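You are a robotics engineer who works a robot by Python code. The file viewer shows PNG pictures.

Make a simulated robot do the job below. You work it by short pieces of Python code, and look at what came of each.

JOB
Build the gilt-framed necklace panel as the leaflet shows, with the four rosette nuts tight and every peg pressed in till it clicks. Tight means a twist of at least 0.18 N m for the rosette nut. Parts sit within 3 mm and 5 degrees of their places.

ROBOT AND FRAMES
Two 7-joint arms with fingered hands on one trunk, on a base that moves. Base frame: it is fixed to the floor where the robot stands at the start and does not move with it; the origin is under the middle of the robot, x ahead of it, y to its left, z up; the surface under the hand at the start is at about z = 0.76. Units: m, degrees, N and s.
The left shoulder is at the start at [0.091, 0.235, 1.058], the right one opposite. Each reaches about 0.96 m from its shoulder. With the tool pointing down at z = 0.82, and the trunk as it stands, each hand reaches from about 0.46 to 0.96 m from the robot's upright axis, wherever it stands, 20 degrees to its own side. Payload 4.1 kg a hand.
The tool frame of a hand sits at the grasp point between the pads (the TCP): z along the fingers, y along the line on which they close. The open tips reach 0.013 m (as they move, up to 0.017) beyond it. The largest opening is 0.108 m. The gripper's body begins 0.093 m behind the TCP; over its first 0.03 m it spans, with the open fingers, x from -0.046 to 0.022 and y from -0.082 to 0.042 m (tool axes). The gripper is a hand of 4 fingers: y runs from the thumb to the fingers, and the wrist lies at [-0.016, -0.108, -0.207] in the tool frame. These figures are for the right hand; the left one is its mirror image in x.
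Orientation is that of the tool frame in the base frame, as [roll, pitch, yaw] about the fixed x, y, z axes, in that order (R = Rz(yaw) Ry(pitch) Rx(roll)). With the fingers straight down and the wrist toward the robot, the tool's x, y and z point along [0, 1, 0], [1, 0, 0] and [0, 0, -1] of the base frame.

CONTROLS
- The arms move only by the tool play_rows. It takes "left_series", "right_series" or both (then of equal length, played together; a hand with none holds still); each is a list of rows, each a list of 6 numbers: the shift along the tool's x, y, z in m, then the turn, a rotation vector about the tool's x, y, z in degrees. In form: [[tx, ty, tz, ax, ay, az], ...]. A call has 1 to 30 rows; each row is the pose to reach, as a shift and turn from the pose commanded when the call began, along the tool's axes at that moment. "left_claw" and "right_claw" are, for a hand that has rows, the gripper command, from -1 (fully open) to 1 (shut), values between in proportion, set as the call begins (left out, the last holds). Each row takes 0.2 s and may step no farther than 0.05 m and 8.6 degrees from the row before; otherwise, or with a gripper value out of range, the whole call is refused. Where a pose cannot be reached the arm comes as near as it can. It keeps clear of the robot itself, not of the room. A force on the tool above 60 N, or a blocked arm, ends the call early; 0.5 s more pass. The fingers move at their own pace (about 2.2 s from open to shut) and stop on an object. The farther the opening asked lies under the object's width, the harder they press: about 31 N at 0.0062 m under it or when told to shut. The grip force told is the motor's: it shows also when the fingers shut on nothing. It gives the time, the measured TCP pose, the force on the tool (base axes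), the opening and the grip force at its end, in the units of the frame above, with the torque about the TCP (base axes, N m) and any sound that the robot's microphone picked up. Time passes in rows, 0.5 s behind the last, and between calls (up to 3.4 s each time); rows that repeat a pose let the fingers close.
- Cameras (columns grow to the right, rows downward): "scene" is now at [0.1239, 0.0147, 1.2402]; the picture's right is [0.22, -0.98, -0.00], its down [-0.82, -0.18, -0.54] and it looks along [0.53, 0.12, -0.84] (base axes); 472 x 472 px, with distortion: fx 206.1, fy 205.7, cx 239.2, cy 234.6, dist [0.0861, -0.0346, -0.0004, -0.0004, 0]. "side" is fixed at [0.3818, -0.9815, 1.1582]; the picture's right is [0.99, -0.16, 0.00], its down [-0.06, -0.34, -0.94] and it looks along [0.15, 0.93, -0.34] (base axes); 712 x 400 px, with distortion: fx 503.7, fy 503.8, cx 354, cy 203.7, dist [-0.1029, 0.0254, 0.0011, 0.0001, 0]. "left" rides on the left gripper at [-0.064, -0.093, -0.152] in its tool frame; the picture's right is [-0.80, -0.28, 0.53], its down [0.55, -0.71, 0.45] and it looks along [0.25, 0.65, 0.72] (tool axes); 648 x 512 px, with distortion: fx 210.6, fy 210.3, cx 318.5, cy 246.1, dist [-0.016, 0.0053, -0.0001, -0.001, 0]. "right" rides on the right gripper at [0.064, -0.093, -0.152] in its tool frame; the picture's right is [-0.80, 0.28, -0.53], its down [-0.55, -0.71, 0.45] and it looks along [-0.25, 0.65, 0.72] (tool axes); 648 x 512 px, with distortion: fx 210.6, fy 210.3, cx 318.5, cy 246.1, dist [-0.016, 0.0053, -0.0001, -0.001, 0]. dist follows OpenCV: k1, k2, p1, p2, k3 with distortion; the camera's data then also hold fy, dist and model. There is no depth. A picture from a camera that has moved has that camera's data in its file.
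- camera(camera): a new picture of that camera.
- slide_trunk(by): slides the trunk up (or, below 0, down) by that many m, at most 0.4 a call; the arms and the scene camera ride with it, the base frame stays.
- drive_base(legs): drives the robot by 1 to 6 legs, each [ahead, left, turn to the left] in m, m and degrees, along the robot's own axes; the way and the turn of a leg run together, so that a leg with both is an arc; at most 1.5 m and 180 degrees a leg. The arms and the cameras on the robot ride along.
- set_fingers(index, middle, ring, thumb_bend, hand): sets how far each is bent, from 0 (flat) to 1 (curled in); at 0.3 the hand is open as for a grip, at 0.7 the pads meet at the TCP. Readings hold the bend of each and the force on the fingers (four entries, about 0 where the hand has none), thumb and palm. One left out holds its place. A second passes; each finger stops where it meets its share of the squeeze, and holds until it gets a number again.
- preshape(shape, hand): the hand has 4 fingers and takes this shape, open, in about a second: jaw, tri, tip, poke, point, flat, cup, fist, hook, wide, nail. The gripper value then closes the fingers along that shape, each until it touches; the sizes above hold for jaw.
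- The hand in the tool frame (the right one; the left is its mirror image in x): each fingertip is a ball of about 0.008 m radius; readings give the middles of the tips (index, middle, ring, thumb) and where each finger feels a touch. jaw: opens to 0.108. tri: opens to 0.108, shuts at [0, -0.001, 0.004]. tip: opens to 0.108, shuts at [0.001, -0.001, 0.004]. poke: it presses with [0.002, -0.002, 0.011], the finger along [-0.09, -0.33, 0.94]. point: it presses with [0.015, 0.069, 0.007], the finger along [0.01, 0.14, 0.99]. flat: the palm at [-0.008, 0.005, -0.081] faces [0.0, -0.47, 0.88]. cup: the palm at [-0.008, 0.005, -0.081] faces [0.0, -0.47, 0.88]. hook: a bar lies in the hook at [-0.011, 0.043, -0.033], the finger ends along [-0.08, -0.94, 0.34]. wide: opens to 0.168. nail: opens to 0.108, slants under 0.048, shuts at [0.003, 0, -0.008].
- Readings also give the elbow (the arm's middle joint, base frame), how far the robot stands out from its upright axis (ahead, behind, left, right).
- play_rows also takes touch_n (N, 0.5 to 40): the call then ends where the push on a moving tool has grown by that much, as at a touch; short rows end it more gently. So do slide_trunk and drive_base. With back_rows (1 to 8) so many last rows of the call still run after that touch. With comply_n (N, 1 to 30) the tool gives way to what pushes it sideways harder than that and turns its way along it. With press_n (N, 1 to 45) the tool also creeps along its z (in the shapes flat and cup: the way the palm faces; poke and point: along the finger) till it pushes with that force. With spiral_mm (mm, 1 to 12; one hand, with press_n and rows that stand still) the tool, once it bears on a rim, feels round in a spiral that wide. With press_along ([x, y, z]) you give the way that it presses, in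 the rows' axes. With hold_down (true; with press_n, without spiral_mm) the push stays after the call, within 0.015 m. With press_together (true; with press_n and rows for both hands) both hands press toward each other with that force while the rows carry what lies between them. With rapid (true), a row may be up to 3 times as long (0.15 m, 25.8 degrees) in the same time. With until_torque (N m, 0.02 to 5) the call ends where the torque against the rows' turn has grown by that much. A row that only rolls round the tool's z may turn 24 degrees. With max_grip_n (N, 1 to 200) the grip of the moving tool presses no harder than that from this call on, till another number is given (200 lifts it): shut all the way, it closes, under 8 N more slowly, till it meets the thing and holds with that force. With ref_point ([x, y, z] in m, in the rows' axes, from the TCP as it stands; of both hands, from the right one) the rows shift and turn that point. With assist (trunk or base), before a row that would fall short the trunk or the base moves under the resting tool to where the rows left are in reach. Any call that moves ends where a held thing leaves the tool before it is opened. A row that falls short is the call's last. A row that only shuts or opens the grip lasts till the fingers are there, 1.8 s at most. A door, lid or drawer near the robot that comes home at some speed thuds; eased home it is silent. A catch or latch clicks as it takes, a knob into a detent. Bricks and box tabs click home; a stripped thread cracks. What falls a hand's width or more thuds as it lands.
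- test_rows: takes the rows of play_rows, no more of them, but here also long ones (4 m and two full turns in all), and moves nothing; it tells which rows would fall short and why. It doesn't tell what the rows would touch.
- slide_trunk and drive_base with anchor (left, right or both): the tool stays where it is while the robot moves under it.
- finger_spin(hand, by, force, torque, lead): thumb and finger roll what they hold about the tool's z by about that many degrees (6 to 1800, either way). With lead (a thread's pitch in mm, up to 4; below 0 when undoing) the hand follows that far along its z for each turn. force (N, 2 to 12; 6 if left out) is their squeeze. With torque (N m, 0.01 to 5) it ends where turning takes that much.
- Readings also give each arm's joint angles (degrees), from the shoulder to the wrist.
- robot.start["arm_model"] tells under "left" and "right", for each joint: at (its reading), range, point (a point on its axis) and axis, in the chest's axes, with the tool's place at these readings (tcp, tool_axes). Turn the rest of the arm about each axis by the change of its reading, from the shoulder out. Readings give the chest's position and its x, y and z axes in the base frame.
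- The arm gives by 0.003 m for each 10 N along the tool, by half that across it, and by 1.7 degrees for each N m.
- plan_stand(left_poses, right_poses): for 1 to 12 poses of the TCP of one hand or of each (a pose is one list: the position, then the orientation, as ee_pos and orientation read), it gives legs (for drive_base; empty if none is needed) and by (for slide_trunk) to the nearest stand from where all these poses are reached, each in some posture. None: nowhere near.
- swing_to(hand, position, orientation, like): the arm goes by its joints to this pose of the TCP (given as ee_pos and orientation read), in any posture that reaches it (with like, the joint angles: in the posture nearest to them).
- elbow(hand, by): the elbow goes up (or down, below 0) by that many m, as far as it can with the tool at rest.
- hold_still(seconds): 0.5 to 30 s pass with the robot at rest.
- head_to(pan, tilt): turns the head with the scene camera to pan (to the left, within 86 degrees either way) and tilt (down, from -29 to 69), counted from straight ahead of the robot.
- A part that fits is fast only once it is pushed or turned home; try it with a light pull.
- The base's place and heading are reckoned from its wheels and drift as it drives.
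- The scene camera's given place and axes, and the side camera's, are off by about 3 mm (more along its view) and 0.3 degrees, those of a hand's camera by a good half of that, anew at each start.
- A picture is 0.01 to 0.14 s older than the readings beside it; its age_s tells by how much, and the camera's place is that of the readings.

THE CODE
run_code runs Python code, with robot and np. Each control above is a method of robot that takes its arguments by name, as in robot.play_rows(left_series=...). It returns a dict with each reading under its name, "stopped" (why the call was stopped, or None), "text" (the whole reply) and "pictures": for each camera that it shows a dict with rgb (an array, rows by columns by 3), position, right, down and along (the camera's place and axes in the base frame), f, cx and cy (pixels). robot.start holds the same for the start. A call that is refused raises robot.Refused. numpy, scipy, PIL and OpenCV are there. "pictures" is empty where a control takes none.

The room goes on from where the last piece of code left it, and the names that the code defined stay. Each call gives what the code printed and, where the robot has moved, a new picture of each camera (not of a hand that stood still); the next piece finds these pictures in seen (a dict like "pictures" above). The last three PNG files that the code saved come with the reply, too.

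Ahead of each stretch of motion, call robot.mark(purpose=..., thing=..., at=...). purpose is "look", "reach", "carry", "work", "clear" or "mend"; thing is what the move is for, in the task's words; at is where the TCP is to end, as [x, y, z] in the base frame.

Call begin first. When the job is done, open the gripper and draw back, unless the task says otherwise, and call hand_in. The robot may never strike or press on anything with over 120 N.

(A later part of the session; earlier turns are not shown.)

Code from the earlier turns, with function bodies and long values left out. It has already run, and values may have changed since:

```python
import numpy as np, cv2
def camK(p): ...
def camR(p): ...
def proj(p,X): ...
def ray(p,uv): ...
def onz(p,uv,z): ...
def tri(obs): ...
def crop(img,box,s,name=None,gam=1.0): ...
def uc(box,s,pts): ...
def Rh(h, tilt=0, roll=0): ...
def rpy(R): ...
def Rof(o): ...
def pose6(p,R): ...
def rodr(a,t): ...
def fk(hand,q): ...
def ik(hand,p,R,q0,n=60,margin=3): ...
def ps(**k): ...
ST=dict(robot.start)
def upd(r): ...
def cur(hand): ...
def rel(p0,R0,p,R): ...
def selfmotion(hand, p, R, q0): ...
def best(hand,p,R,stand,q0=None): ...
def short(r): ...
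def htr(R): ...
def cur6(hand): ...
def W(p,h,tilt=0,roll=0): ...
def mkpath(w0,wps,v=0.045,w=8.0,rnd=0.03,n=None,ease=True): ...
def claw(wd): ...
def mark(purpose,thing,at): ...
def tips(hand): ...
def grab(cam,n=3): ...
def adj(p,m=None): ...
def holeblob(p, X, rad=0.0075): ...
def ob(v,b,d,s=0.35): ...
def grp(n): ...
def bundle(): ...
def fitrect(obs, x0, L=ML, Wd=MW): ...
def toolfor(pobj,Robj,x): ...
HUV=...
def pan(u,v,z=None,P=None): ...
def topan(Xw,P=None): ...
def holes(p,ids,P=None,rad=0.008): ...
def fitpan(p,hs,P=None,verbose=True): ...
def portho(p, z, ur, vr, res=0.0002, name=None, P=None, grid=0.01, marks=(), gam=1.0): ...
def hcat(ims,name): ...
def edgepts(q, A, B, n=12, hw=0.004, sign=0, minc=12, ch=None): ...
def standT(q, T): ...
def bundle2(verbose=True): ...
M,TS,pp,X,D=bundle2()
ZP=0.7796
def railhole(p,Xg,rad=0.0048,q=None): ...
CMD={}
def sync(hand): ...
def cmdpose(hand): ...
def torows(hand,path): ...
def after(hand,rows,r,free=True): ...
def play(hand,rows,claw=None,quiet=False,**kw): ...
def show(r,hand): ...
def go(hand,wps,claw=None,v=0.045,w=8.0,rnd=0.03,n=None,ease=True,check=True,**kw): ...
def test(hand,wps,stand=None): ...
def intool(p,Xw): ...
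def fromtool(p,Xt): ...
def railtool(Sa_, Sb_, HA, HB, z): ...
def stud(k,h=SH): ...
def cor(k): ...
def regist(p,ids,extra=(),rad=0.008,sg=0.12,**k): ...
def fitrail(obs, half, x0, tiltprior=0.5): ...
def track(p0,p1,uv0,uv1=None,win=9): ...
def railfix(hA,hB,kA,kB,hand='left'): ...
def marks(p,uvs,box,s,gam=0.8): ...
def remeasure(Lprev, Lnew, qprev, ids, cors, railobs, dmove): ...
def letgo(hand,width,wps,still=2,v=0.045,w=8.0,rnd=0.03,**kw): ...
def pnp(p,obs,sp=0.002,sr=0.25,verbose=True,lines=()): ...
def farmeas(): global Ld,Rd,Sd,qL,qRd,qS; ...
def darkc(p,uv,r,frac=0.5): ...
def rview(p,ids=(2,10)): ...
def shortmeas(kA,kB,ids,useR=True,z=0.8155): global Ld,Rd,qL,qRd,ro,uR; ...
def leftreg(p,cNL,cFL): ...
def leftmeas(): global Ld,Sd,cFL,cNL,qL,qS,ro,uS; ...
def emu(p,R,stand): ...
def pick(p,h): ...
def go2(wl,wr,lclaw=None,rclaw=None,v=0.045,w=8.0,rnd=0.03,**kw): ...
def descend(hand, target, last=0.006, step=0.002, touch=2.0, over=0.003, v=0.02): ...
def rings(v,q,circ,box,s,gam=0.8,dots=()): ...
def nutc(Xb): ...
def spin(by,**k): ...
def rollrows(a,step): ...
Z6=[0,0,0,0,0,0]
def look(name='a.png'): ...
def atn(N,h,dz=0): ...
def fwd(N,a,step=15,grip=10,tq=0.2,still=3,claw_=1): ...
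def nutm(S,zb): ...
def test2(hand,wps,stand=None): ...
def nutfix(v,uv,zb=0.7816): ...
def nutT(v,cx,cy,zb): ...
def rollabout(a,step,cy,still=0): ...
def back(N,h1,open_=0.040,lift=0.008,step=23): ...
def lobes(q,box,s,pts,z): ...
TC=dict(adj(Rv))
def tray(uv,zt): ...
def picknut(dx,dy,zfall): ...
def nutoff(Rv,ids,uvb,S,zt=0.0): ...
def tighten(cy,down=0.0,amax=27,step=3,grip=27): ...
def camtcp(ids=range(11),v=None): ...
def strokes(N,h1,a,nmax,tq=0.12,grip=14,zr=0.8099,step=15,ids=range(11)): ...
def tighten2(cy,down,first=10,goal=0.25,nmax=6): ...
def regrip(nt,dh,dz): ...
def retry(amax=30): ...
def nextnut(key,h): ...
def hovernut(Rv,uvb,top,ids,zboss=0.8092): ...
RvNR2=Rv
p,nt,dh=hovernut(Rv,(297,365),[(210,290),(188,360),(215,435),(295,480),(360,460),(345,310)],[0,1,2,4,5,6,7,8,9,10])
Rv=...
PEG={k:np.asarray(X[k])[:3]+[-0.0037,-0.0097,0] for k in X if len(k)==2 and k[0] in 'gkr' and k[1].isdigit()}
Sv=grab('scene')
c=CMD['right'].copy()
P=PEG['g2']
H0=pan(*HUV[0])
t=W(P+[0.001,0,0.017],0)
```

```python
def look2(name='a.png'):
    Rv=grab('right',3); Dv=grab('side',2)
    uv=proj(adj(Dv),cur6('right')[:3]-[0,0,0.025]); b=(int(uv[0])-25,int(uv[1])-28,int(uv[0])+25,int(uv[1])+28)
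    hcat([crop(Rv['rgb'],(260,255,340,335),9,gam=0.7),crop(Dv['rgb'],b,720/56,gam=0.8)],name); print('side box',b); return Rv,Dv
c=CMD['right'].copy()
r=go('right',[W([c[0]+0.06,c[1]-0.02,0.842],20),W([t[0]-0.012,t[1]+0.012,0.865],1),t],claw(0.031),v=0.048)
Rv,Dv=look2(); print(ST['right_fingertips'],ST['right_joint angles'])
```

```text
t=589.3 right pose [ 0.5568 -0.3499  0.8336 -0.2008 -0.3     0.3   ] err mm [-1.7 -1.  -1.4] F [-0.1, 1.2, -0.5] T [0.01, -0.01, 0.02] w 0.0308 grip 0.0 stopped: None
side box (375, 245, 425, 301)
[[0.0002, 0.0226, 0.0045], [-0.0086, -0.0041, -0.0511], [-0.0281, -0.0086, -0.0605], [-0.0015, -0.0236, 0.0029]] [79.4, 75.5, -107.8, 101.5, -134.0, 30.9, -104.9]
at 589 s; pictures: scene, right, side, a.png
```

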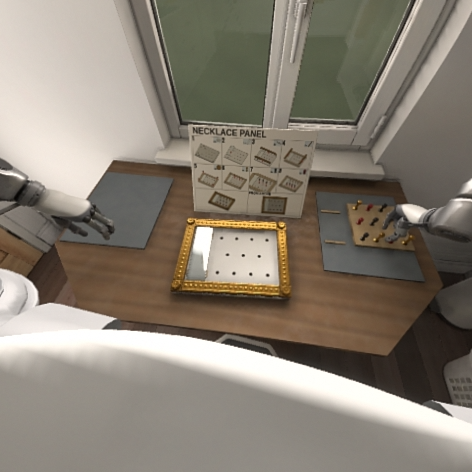

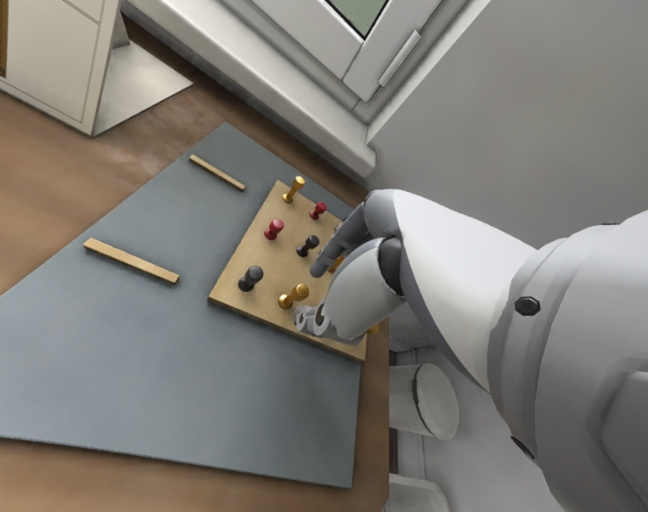

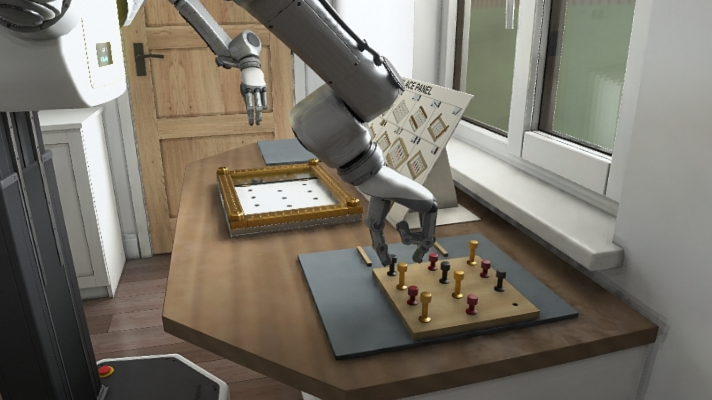

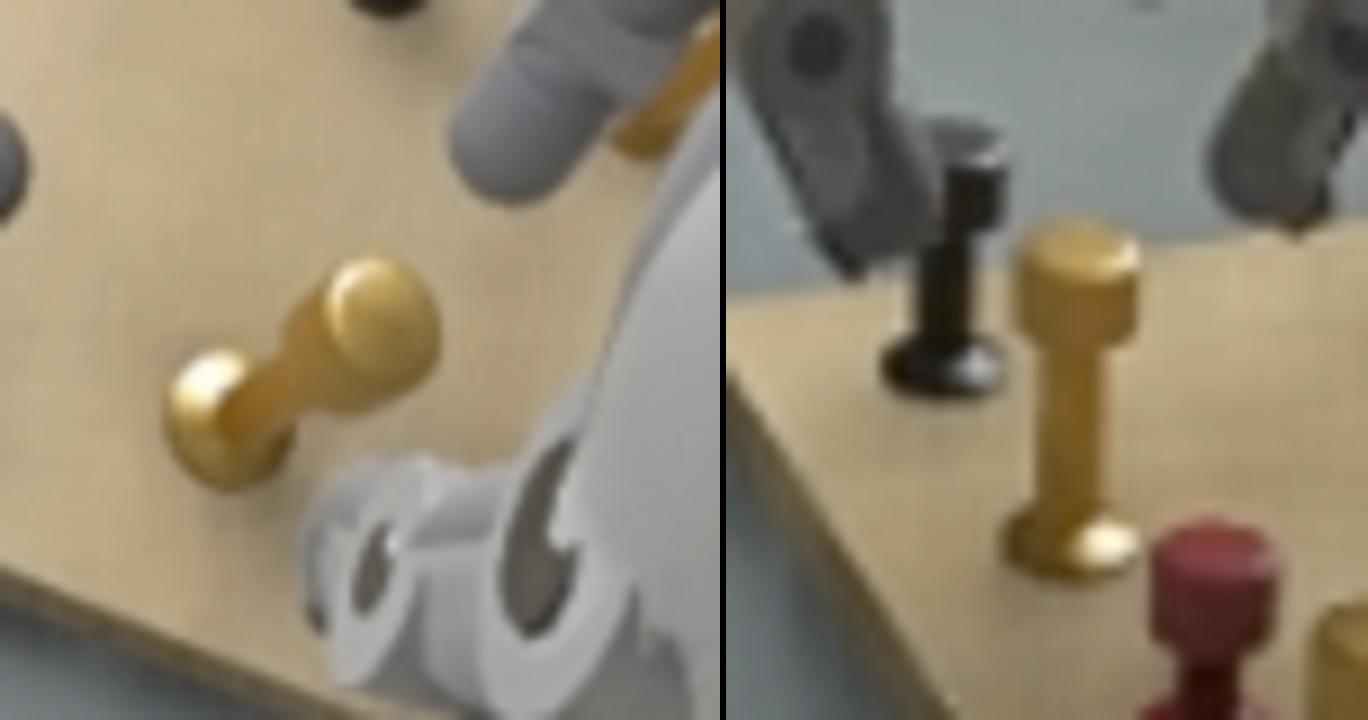

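```python
Rv,Dv=look2('a.png')
S=grab('scene',2)
from PIL import Image
Image.fromarray(S['rgb']).resize((944,944),Image.LANCZOS).save('b.png')
Image.fromarray(Rv['rgb']).resize((1296,1024),Image.LANCZOS).save('c.png')
print(cur6('right'),tips('right'))
print(W((0.5,0,0.8),10))
```

```text
side box (375, 245, 425, 301)
[ 0.5568 -0.3499  0.8336 -0.2008 -0.3     0.3   ] [[ 0.5794 -0.3498  0.8292]
 [ 0.5524 -0.3588  0.8846]
 [ 0.5478 -0.3783  0.8939]
 [ 0.5332 -0.3513  0.8306]]
[ 0.5  0.   0.8 10.   0.   0. ]
at 589 s; pictures: a.png, b.png, c.png
```

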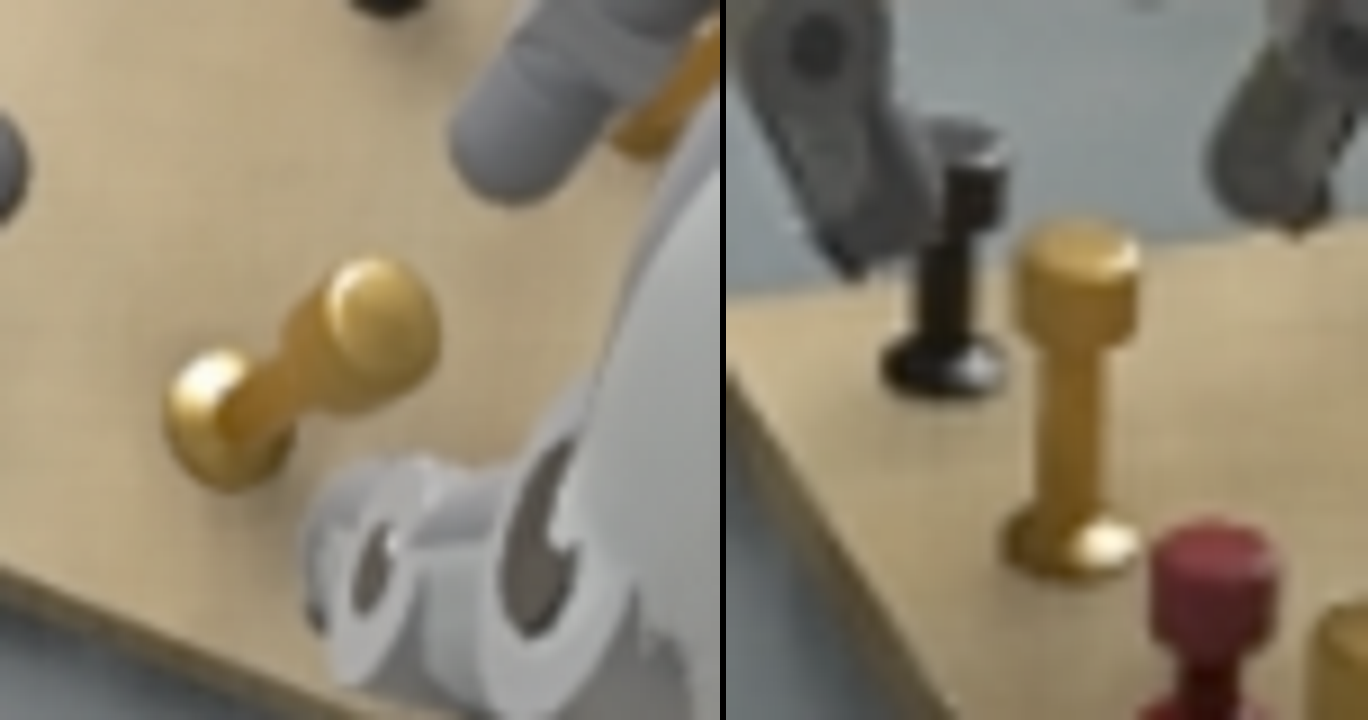

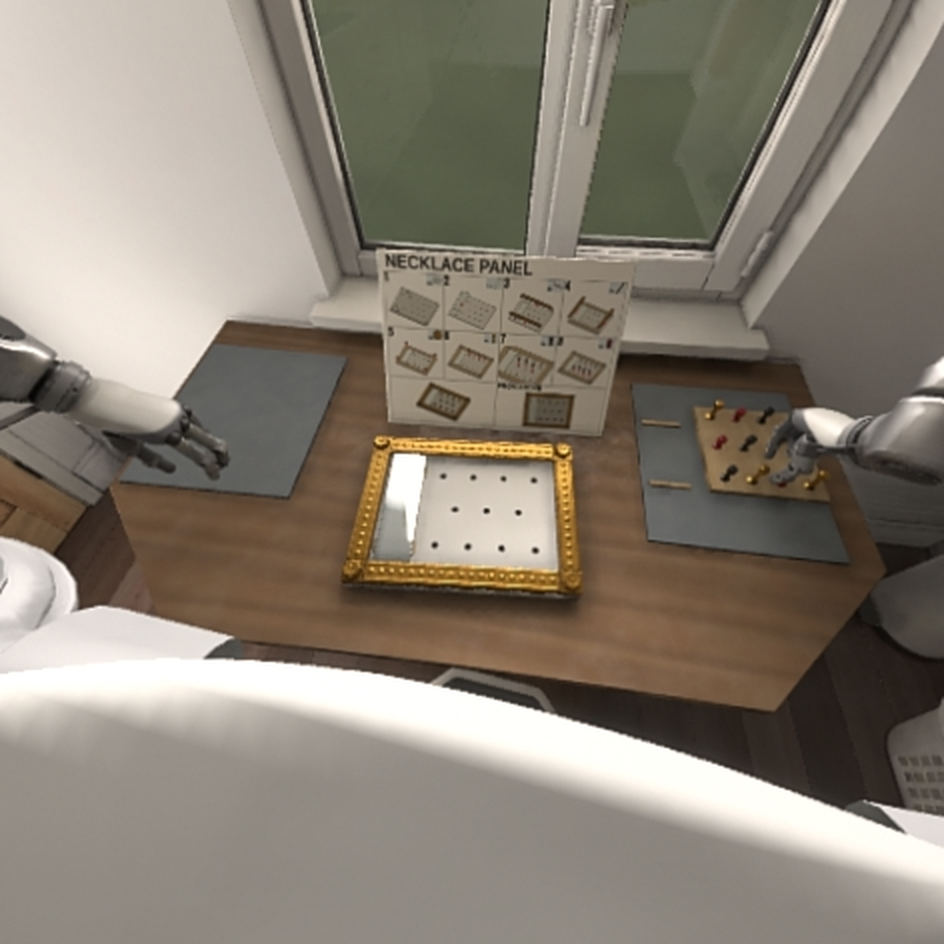

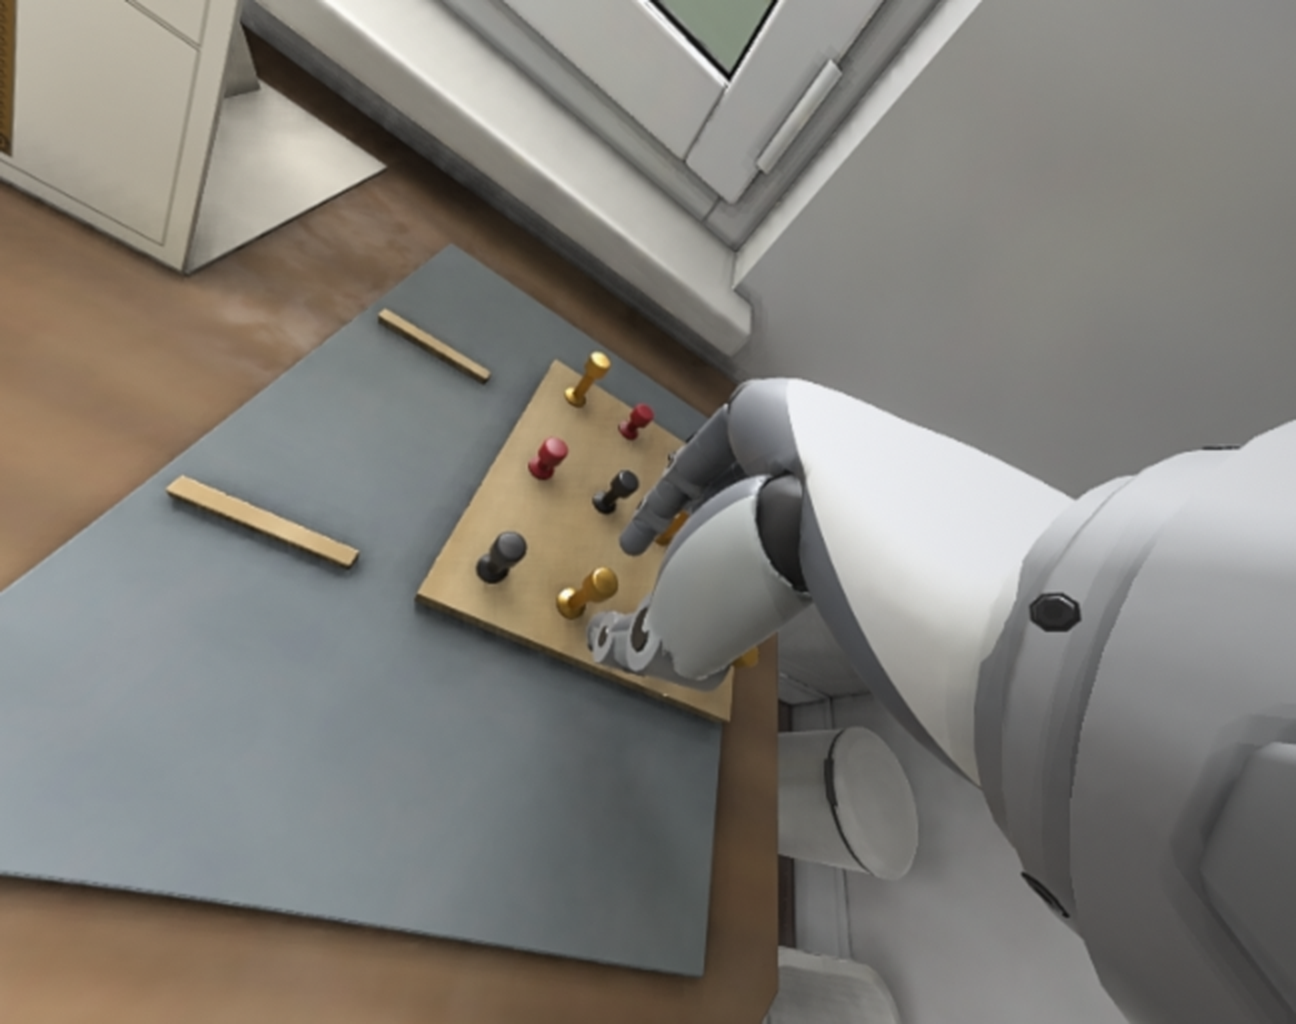

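```python
top=uc((260,255),9,(383,315)); fl=uc((260,255),9,(230,420))
for zt in (0.0136,0.0156,0.0176): print(zt,tray(top,zt), tray(fl,zt+0.037))
print(onz(adj(Rv),top,0.818), onz(adj(Rv),fl,0.781))
b=(375,245); s=720/56
st=uc(b,s,(1078-725,252)); sf=uc(b,s,(1070-725,545))
print(tri([adj(Rv),adj(Dv)],[top,st])); print(tri([adj(Rv),adj(Dv)],[fl,sf]))
print(tri([Rv,Dv],[top,st])); print(tri([Rv,Dv],[fl,sf]))
```

```text
0.0136 [0.0041 0.0024 0.0136] [0.0039 0.001  0.0506]
0.0156 [0.0034 0.0035 0.0156] [0.0033 0.0019 0.0526]
0.0176 [0.0027 0.0046 0.0176] [0.0028 0.0028 0.0546]
[ 0.5604 -0.3468  0.818 ] [ 0.5588 -0.3466  0.781 ]
Traceback (most recent call last):
  File "code189", line 6, in <module>
    print(tri([adj(Rv),adj(Dv)],[top,st])); print(tri([adj(Rv),adj(Dv)],[fl,sf]))
          ~~~^^^^^^^^^^^^^^^^^^^^^^^^^^^^
TypeError: tri() takes 1 positional argument but 2 were given
at 589 s; pictures: none, as the robot has not moved
```

```python
print(tri([(adj(Rv),top),(adj(Dv),st)])); print(tri([(adj(Rv),fl),(adj(Dv),sf)]))
print(tri([(Rv,top),(Dv,st)])); print(tri([(Rv,fl),(Dv,sf)]))
# fingertip ball centres projected in the right cam
for t in tips('right'): print((proj(adj(Rv),t)+0.5-[260,255])*9, (proj(adj(Dv),t)+0.5-b)*s+[725,0])
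print(ST.keys() if isinstance(ST,dict) else ST)
```

```text
(array([ 0.5592, -0.3459,  0.8209]), [array([ 0.24, -0.42]), array([-0.26,  0.15])])
(array([ 0.5591, -0.3462,  0.7827]), [array([ 0.45, -0.78]), array([-0.55,  0.27])])
(array([ 0.5577, -0.3429,  0.8227]), [array([ 0.72, -1.26]), array([-0.77,  0.46])])
(array([ 0.5575, -0.3433,  0.785 ]), [array([ 0.88, -1.5 ]), array([-1.06,  0.52])])
[512.7605 148.1173] [1257.3667  189.7228]
[873.5035 215.8175] [1062.1133 -212.3693]
[1137.5486  351.9788] [1068.4874 -219.2262]
[389.7654 545.6815] [864.729  216.6251]
dict_keys(['stopped', 'text', 'time_s', 'left_ee_pos', 'left_orientation', 'left_contact_force', 'left_wrist_torque', 'left_width', 'left_finger_force', 'left_shape', 'left_bend', 'left_finger forces', 'left_fingertips', 'left_joint angles', 'left_elbow', 'right_ee_pos', 'right_orientation', 'right_contact_force', 'right_wrist_torque', 'right_width', 'right_finger_force', 'right_shape', 'right_bend', 'right_finger forces', 'right_fingertips', 'right_joint angles', 'right_elbow', 'trunk travel left (down, up)', 'robot x, y, heading', 'stands out', 'chest position', 'chest axes', 'head pan, tilt', 'pictures', 'arm_model', "right joints allow a turn about the tool's z of", 'left_mean force', 'right_mean force', 'right_touch', 'taken', 'stopped in row 2 (right hand)', "left joints allow a turn about the tool's z of", 'left_touch', 'stopped in row 5 (left hand)', 'stopped in row 6 (left hand)', 'stopped in row 3 (right hand)', 'stopped in row 7 (right hand)', 'the right tool went since the first touch', 'fingers rolled', 'strokes', 'stopped in row 5 (right hand)', 'stopped in row 6 (right hand)', 'stopped in row 11 (right hand)', 'stopped in row 8 (right hand)', 'stopped in row 13 (right hand)', 'stopped in row 10 (right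 hand)', 'stopped in row 4 (right hand)'])
at 589 s; pictures: none, as the robot has not moved
```

```python
mark('reach','gold peg',[0.559,-0.347,0.816])
r=go('right',[W((0.5592,-0.3462,0.8172),0)],v=0.012)
Rv,Dv=look2()
print(cur6('right'),tips('right'))
```

```text
t=590.4 right pose [ 0.5565 -0.3472  0.8176 -0.2008 -0.3     0.3   ] err mm [-2.7 -1.   0.4] F [-0.7, 0.5, 0.3] T [0.0, -0.02, 0.01] w 0.0308 grip 0.1 stopped: None
side box (374, 253, 424, 309)
[ 0.5565 -0.3472  0.8176 -0.2008 -0.3     0.3   ] [[ 0.5791 -0.3471  0.8132]
 [ 0.5521 -0.3561  0.8686]
 [ 0.5475 -0.3756  0.8779]
 [ 0.5329 -0.3486  0.8146]]
at 590 s; pictures: scene, right, side, a.png
```

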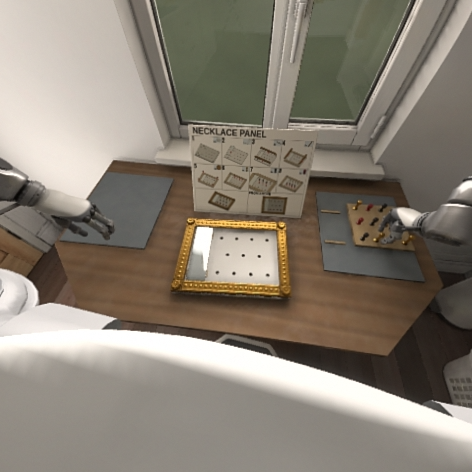

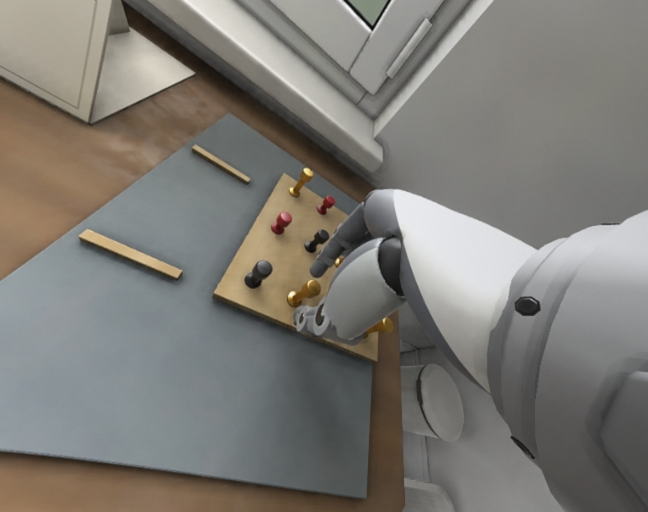

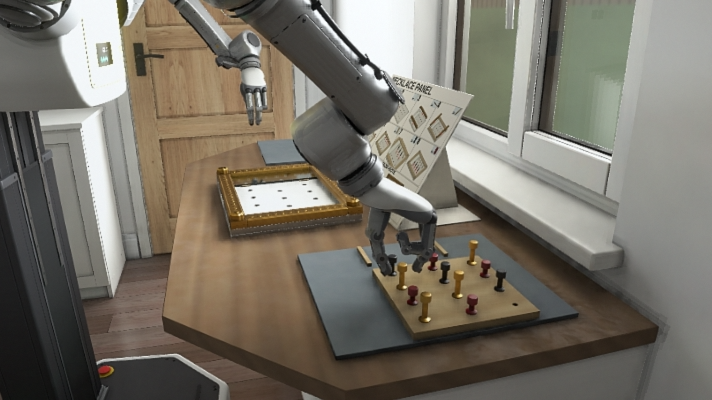

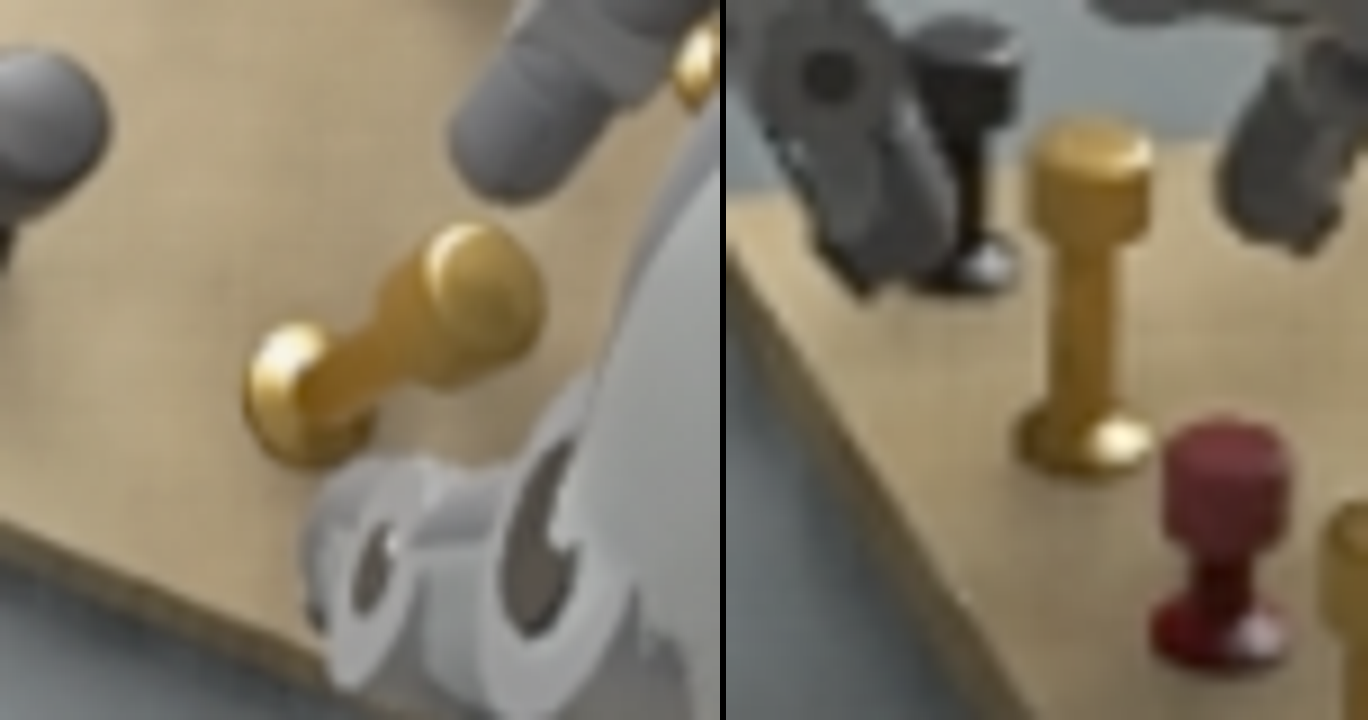

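```python
top=uc((260,255),9,(485,290)); fl=uc((260,255),9,(310,395))
for zt in (-0.004,-0.002,0.0): print(zt,tray(top,zt), tray(fl,zt+0.037))
b=(374,253)
st=uc(b,s,(1090-725,148)); sf=uc(b,s,(1082-725,440))
print(tri([(adj(Rv),top),(adj(Dv),st)])); print(tri([(adj(Rv),fl),(adj(Dv),sf)]))
print('index',tri([(adj(Rv),uc((260,255),9,(510,143))),(adj(Dv),uc(b,s,(1283-725,185)))]))
print('thumb',tri([(adj(Rv),uc((260,255),9,(375,530))),(adj(Dv),uc(b,s,(885-725,222)))]))
```

```text
-0.004 [ 0.0015  0.0005 -0.004 ] [0.0017 0.0001 0.033 ]
-0.002 [ 0.0007  0.0018 -0.002 ] [0.0011 0.0011 0.035 ]
0.0 [-0.0001  0.003   0.    ] [0.0004 0.0021 0.037 ]
(array([ 0.5588, -0.3456,  0.8205]), [array([ 0.55, -1.  ]), array([-0.56,  0.36])])
(array([ 0.5592, -0.3453,  0.7824]), [array([ 0.48, -0.86]), array([-0.56,  0.3 ])])
index (array([ 0.5814, -0.3457,  0.8133]), [array([ 0.87, -1.57]), array([-0.92,  0.7 ])])
thumb (array([ 0.535 , -0.346 ,  0.8136]), [array([ 0.42, -0.79]), array([-0.43,  0.21])])
at 590 s; pictures: none, as the robot has not moved
```

```python
r=play('right',[Z6],1.0,max_grip_n=20)
print(r['text'][:1500])
Rv,Dv=look2()
```

```text
t=592.2 right pose [ 0.5567 -0.3472  0.8176 -0.2014 -0.4     0.4   ] err mm [-2.5 -1.   0.4] F [1.2, -0.6, 0.8] T [0.03, -0.05, 0.0] w 0.0105 grip 20.3 stopped: None
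    {'right_mean force': [0.09, 0.09, 0.15], 'right_touch': [[0.0021, 0.0069, 0.0044], None, None, [0.0, -0.0077, 0.0016]]}
time_s: 592.2
left_ee_pos: [0.3305, 0.5236, 0.8833]
left_orientation: [-179.9, -0.1, 12.9]
left_contact_force: [0.2, 0.6, -0.3]
left_mean force: [-0.08, 0.07, 0.05]
left_wrist_torque: [-0.03, 0.02, -0.03]
left_width: 0.0512
left_finger_force: 0.0
left_shape: tri
left_bend: [0.51, 0.51, 0.95, 0.51]
left_finger forces: [0.0, 0.0, 0.0, 0.1, 0.1, 0.1]
left_fingertips: [[-0.0091, 0.0328, 0.0039], [0.0104, 0.0333, 0.0045], [0.0267, -0.0084, -0.0595], [0.0031, -0.0327, 0.0032]]
left_joint angles: [53.1, 107.9, -104.5, 103.1, -21.6, 44.9, 57.6]
left_elbow: [0.0688, 0.6327, 1.3202]
right_ee_pos: [0.5567, -0.3472, 0.8176]
right_orientation: [179.6, -0.4, 89.8]
right_contact_force: [1.2, -0.6, 0.8]
right_mean force: [0.09, 0.09, 0.15]
right_wrist_torque: [0.03, -0.05, 0.0]
right_width: 0.0105
right_finger_force: 20.3
right_shape: tip
right_bend: [0.68, 0.97, 0.99, 0.65]
right_finger forces: [19.1, 0.0, 0.1, 0.1, 18.6, 0.1]
right_fingertips: [[0.0022, 0.0108, 0.0034], [-0.009, -0.0046, -0.0583], [-0.0272, -0.0062, -0.0657], [0.0, -0.0148, 0.0037]]
right_touch: [[0.0021, 0.0069, 0.0044], -, -, [0.0, -0.0077, 0.0016]]
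right_joint angles: [76.9, 74.0, -106.5, 100.5, -136.8, 31.1, -102.8]
right_elbow: [0.2727, -0.521, 1.2653]
right joints allow a turn about the tool's z of: [330.0, -90.0]
trunk travel left (down, up): [-0.721, 0.219]
robot x, y, heading: [-0.0415, 0.0206, -0.6]
stands out: [0.647, 0.289, 0.703, 0.625]
chest position: [-0.0371, 0.0253, 1.2165]
chest axes: [[0.9999, -0.0103, -
side box (374, 253, 424, 309)
at 592 s; pictures: scene, right, side, a.png
```

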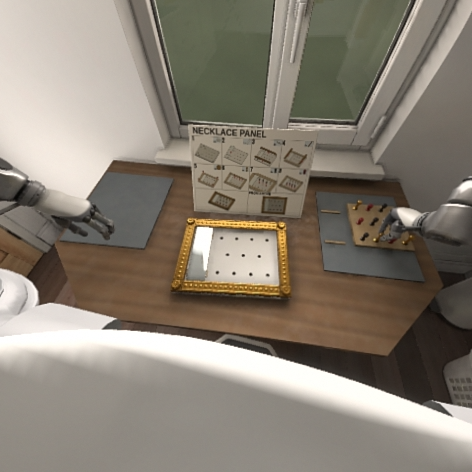

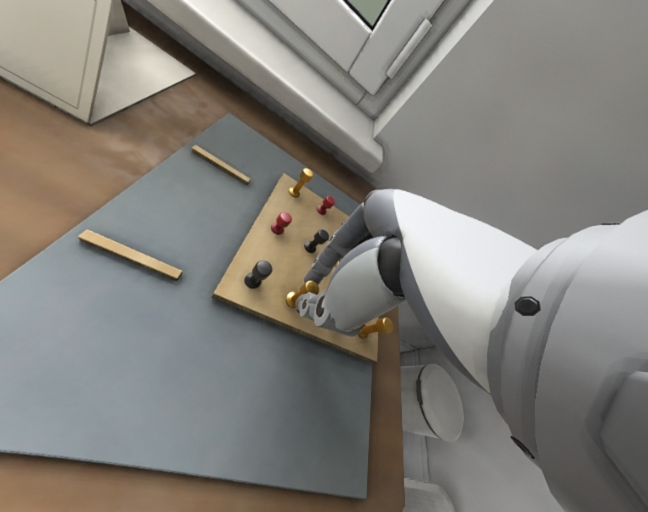

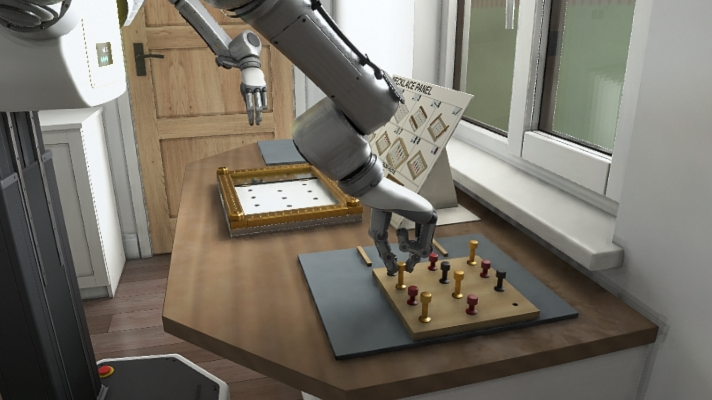

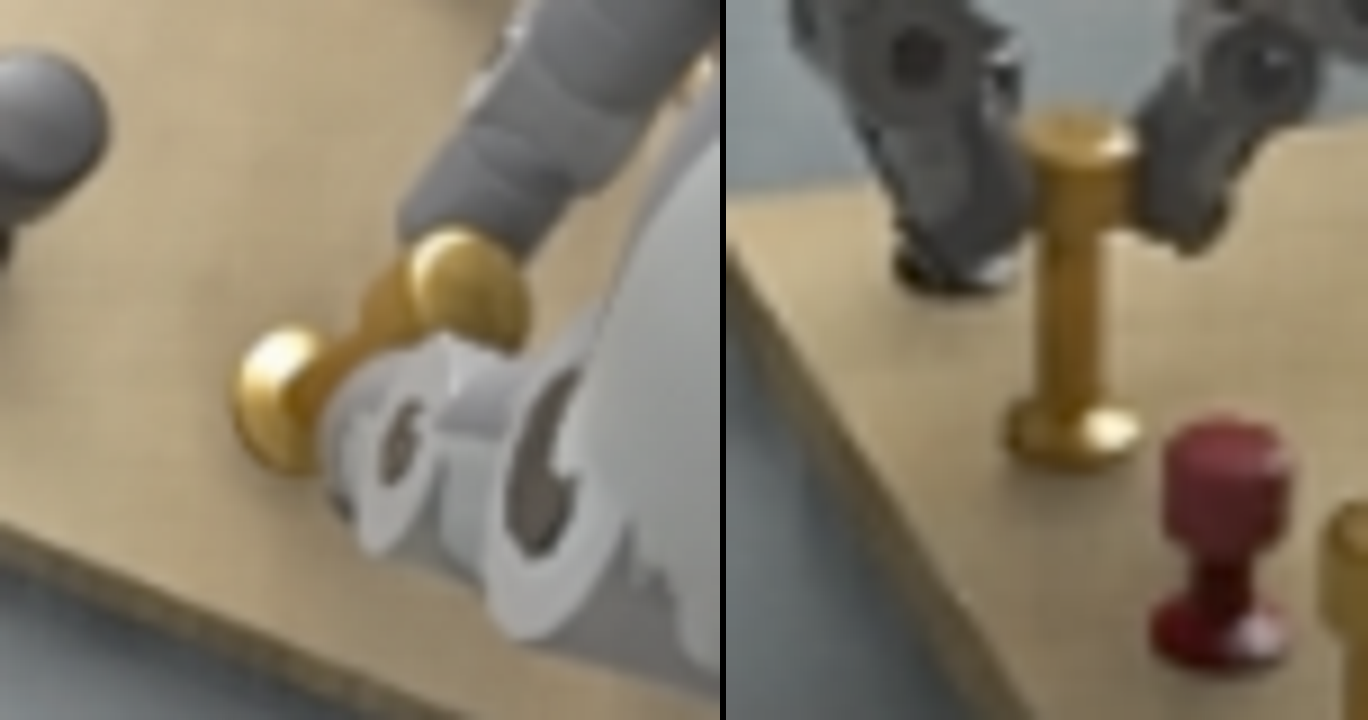

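```python
mark('carry','gold peg',[0.455,0.182,0.835])
c=CMD['right'].copy()
r=go('right',[c+[0,0,0.016,0,0,0],c+[0,0,0.055,0,0,0]],v=0.016)
Rv=grab('right',3); Dv=grab('side',3)
uv=proj(adj(Dv),cur6('right')[:3]-[0,0,0.025]); b=(int(uv[0])-25,int(uv[1])-28,int(uv[0])+25,int(uv[1])+28); print(b)
hcat([crop(Rv['rgb'],(260,255,340,335),9,gam=0.7),crop(Dv['rgb'],b,720/56,gam=0.8)],'a.png')
```

```text
t=593.7 right pose [ 0.5583 -0.3472  0.8716 -0.1997  0.2     0.2   ] err mm [-0.9 -1.  -0.6] F [-0.7, -0.6, -0.5] T [0.0, 0.01, 0.04] w 0.01 grip 19.7 stopped: None
    {'right_touch': [[0.0016, 0.0067, 0.0037], None, None, [-0.0002, -0.0083, 0.002]]}
(376, 220, 426, 276)
at 594 s; pictures: scene, right, side, a.png
```

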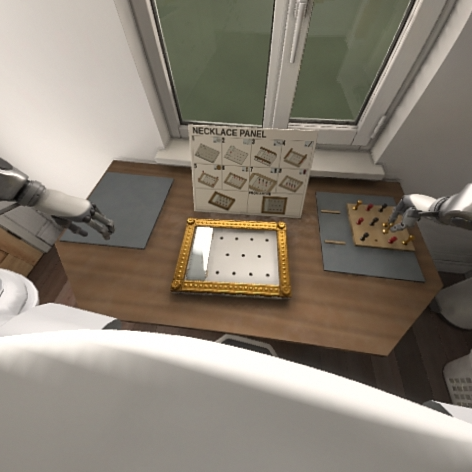

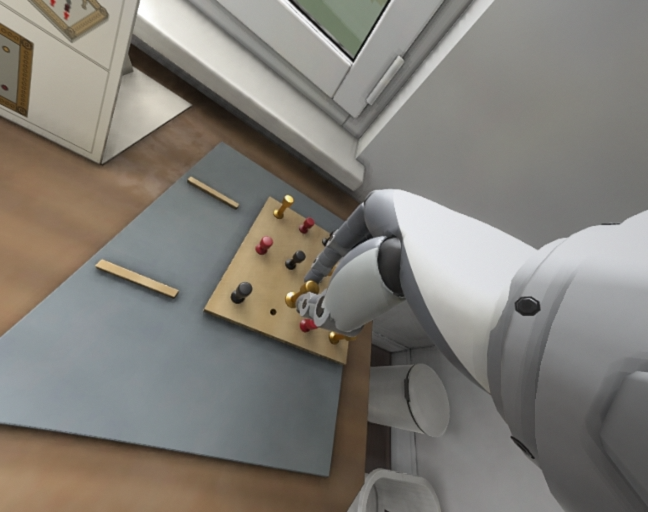

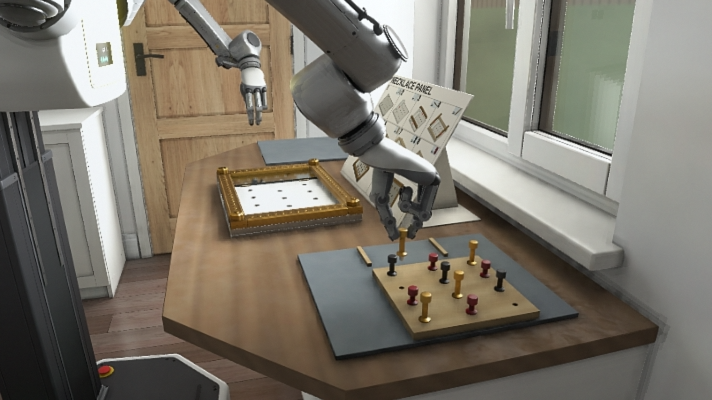

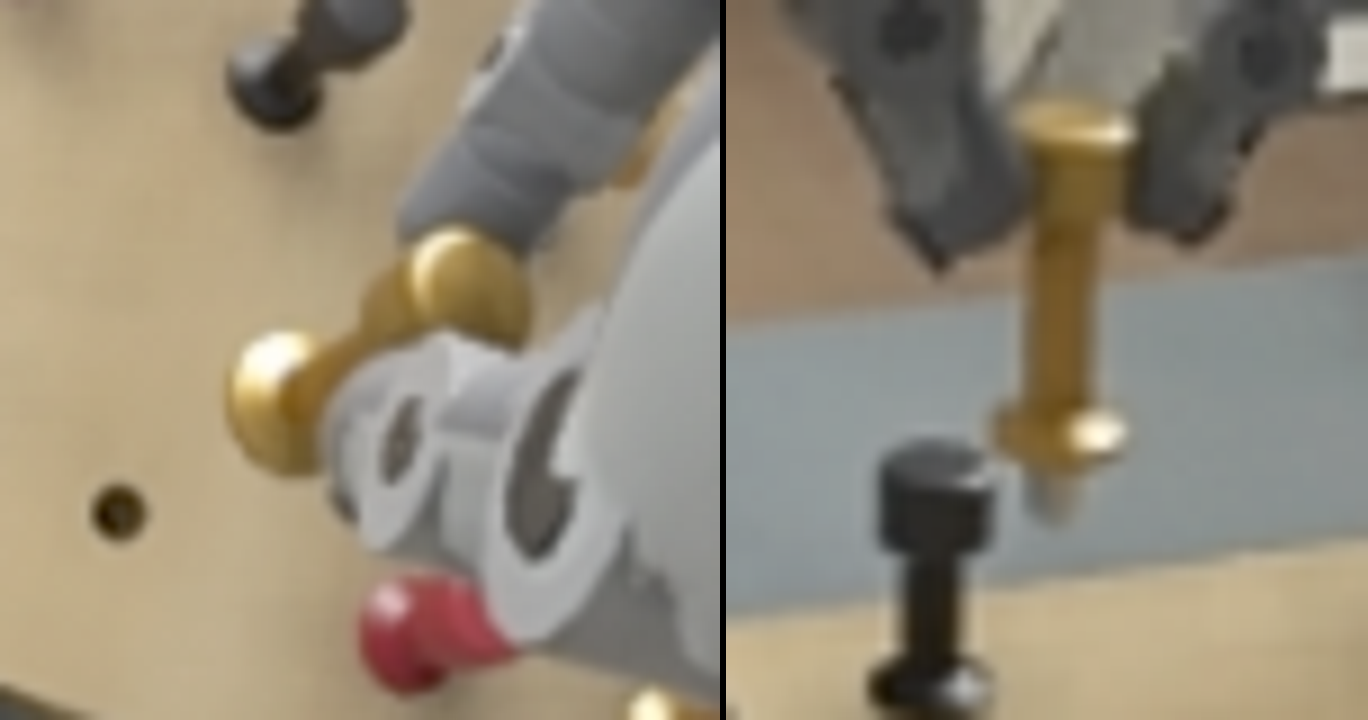

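```python
top=uc((260,255),9,(470,292)); fl=uc((260,255),9,(292,403))
st=uc(b[:2],s,(1077-725,125)); sf=uc(b[:2],s,(1060-725,436)); stp=uc(b[:2],s,(1053-725,520))
T=tri([(adj(Rv),top),(adj(Dv),st)]); F=tri([(adj(Rv),fl),(adj(Dv),sf)])
print(T,F)
c6=cur6('right')
Rt=camR(adj(Rv)).T@camR(TC); p0=adj(Rv)['position']-Rt@TC['position']; print('tcp by adj cam',p0,c6)
print('tool',Rt.T@(T[0]-p0),Rt.T@(F[0]-p0))
# pin tip: point on side ray nearest to the axis
d=np.ravel(ray(adj(Dv),stp)); o=adj(Dv)['position']; t=(F[0][1]-o[1])/d[1]; print('tip',o+t*d, Rt.T@(o+t*d-p0))
for zt in (-0.005,-0.004,-0.003,-0.002): print(zt,tray(top,zt), tray(fl,zt+0.038))
hh=uc((260,255),9,(119,513)); print(onz(adj(Rv),hh,0.779))
print(tips('right'), ST['right_fingertips'])
```

```text
(array([ 0.5583, -0.3458,  0.8763]), [array([ 0.64, -1.06]), array([-0.62,  0.39])]) (array([ 0.5576, -0.3456,  0.8381]), [array([ 0.55, -0.9 ]), array([-0.61,  0.31])])
tcp by adj cam [ 0.5581 -0.3488  0.8713] [ 0.5583 -0.3472  0.8716 -0.1997  0.2     0.2   ]
tool [ 0.0031  0.0001 -0.0049] [ 0.0031 -0.0005  0.0333]
tip [ 0.558  -0.3456  0.8279] [ 0.003  -0.      0.0434]
-0.005 [ 0.0033 -0.0011 -0.005 ] [ 0.0033 -0.0017  0.033 ]
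-0.004 [ 0.0029 -0.0005 -0.004 ] [ 0.003  -0.0013  0.034 ]
-0.003 [ 0.0025  0.0001 -0.003 ] [ 0.0027 -0.0008  0.035 ]
-0.002 [ 0.0021  0.0007 -0.002 ] [ 0.0023 -0.0003  0.036 ]
[ 0.5588 -0.3477  0.779 ]
[[ 0.5682 -0.3448  0.868 ]
 [ 0.5554 -0.3576  0.9348]
 [ 0.5551 -0.3743  0.9427]
 [ 0.5444 -0.3469  0.8696]] [[0.0024, 0.0099, 0.0036], [-0.0102, -0.0031, -0.0632], [-0.0269, -0.0034, -0.0712], [0.0002, -0.0139, 0.002]]
at 594 s; pictures: none, as the robot has not moved
```

```python
def holexy(i): return np.asarray(pan(HUV[i][0],HUV[i][1],ZP))
def tgt(i,off,h,z):
    p=holexy(i)-Rh(h)@np.array([off[0],off[1],0]); p[2]=z; return p
print(Rh(12), holexy(0))
H=12
p=tgt(0,(0.002,-0.002),H,0.831); print(p)
r=go('right',[W((0.535,-0.25,0.882),2),W((0.46,0.13,0.88),H),W((p[0],p[1],0.858),H),W(p,H)],v=0.048,w=8.4)
Rv=grab('right',3); Dv=grab('side',3)
uv=proj(adj(Dv),cur6('right')[:3]-[0,0,0.025]); b=(int(uv[0])-18,int(uv[1])-20,int(uv[0])+18,int(uv[1])+20); print(b)
hcat([crop(Rv['rgb'],(250,260,330,340),9,gam=0.9),crop(Dv['rgb'],b,18,gam=0.8)],'a.png')
```

```text
[[-0.2079  0.9781  0.    ]
 [ 0.9781  0.2079  0.    ]
 [ 0.      0.     -1.    ]] [0.4554 0.1821 0.7796]
[0.4578 0.1806 0.831 ]
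t=597.4 right pose [ 0.4595  0.1804  0.832  11.899  -0.4     0.3   ] err mm [ 1.7 -0.2  1. ] F [0.0, -0.1, 0.5] T [-0.01, -0.01, 0.02] w 0.01 grip 20.3 stopped: None
    {'right_touch': [[0.0021, 0.0059, 0.0039], None, None, [0.0001, -0.008, 0.0022]]}
(288, 154, 324, 194)
at 597 s; pictures: scene, right, side, a.png
```

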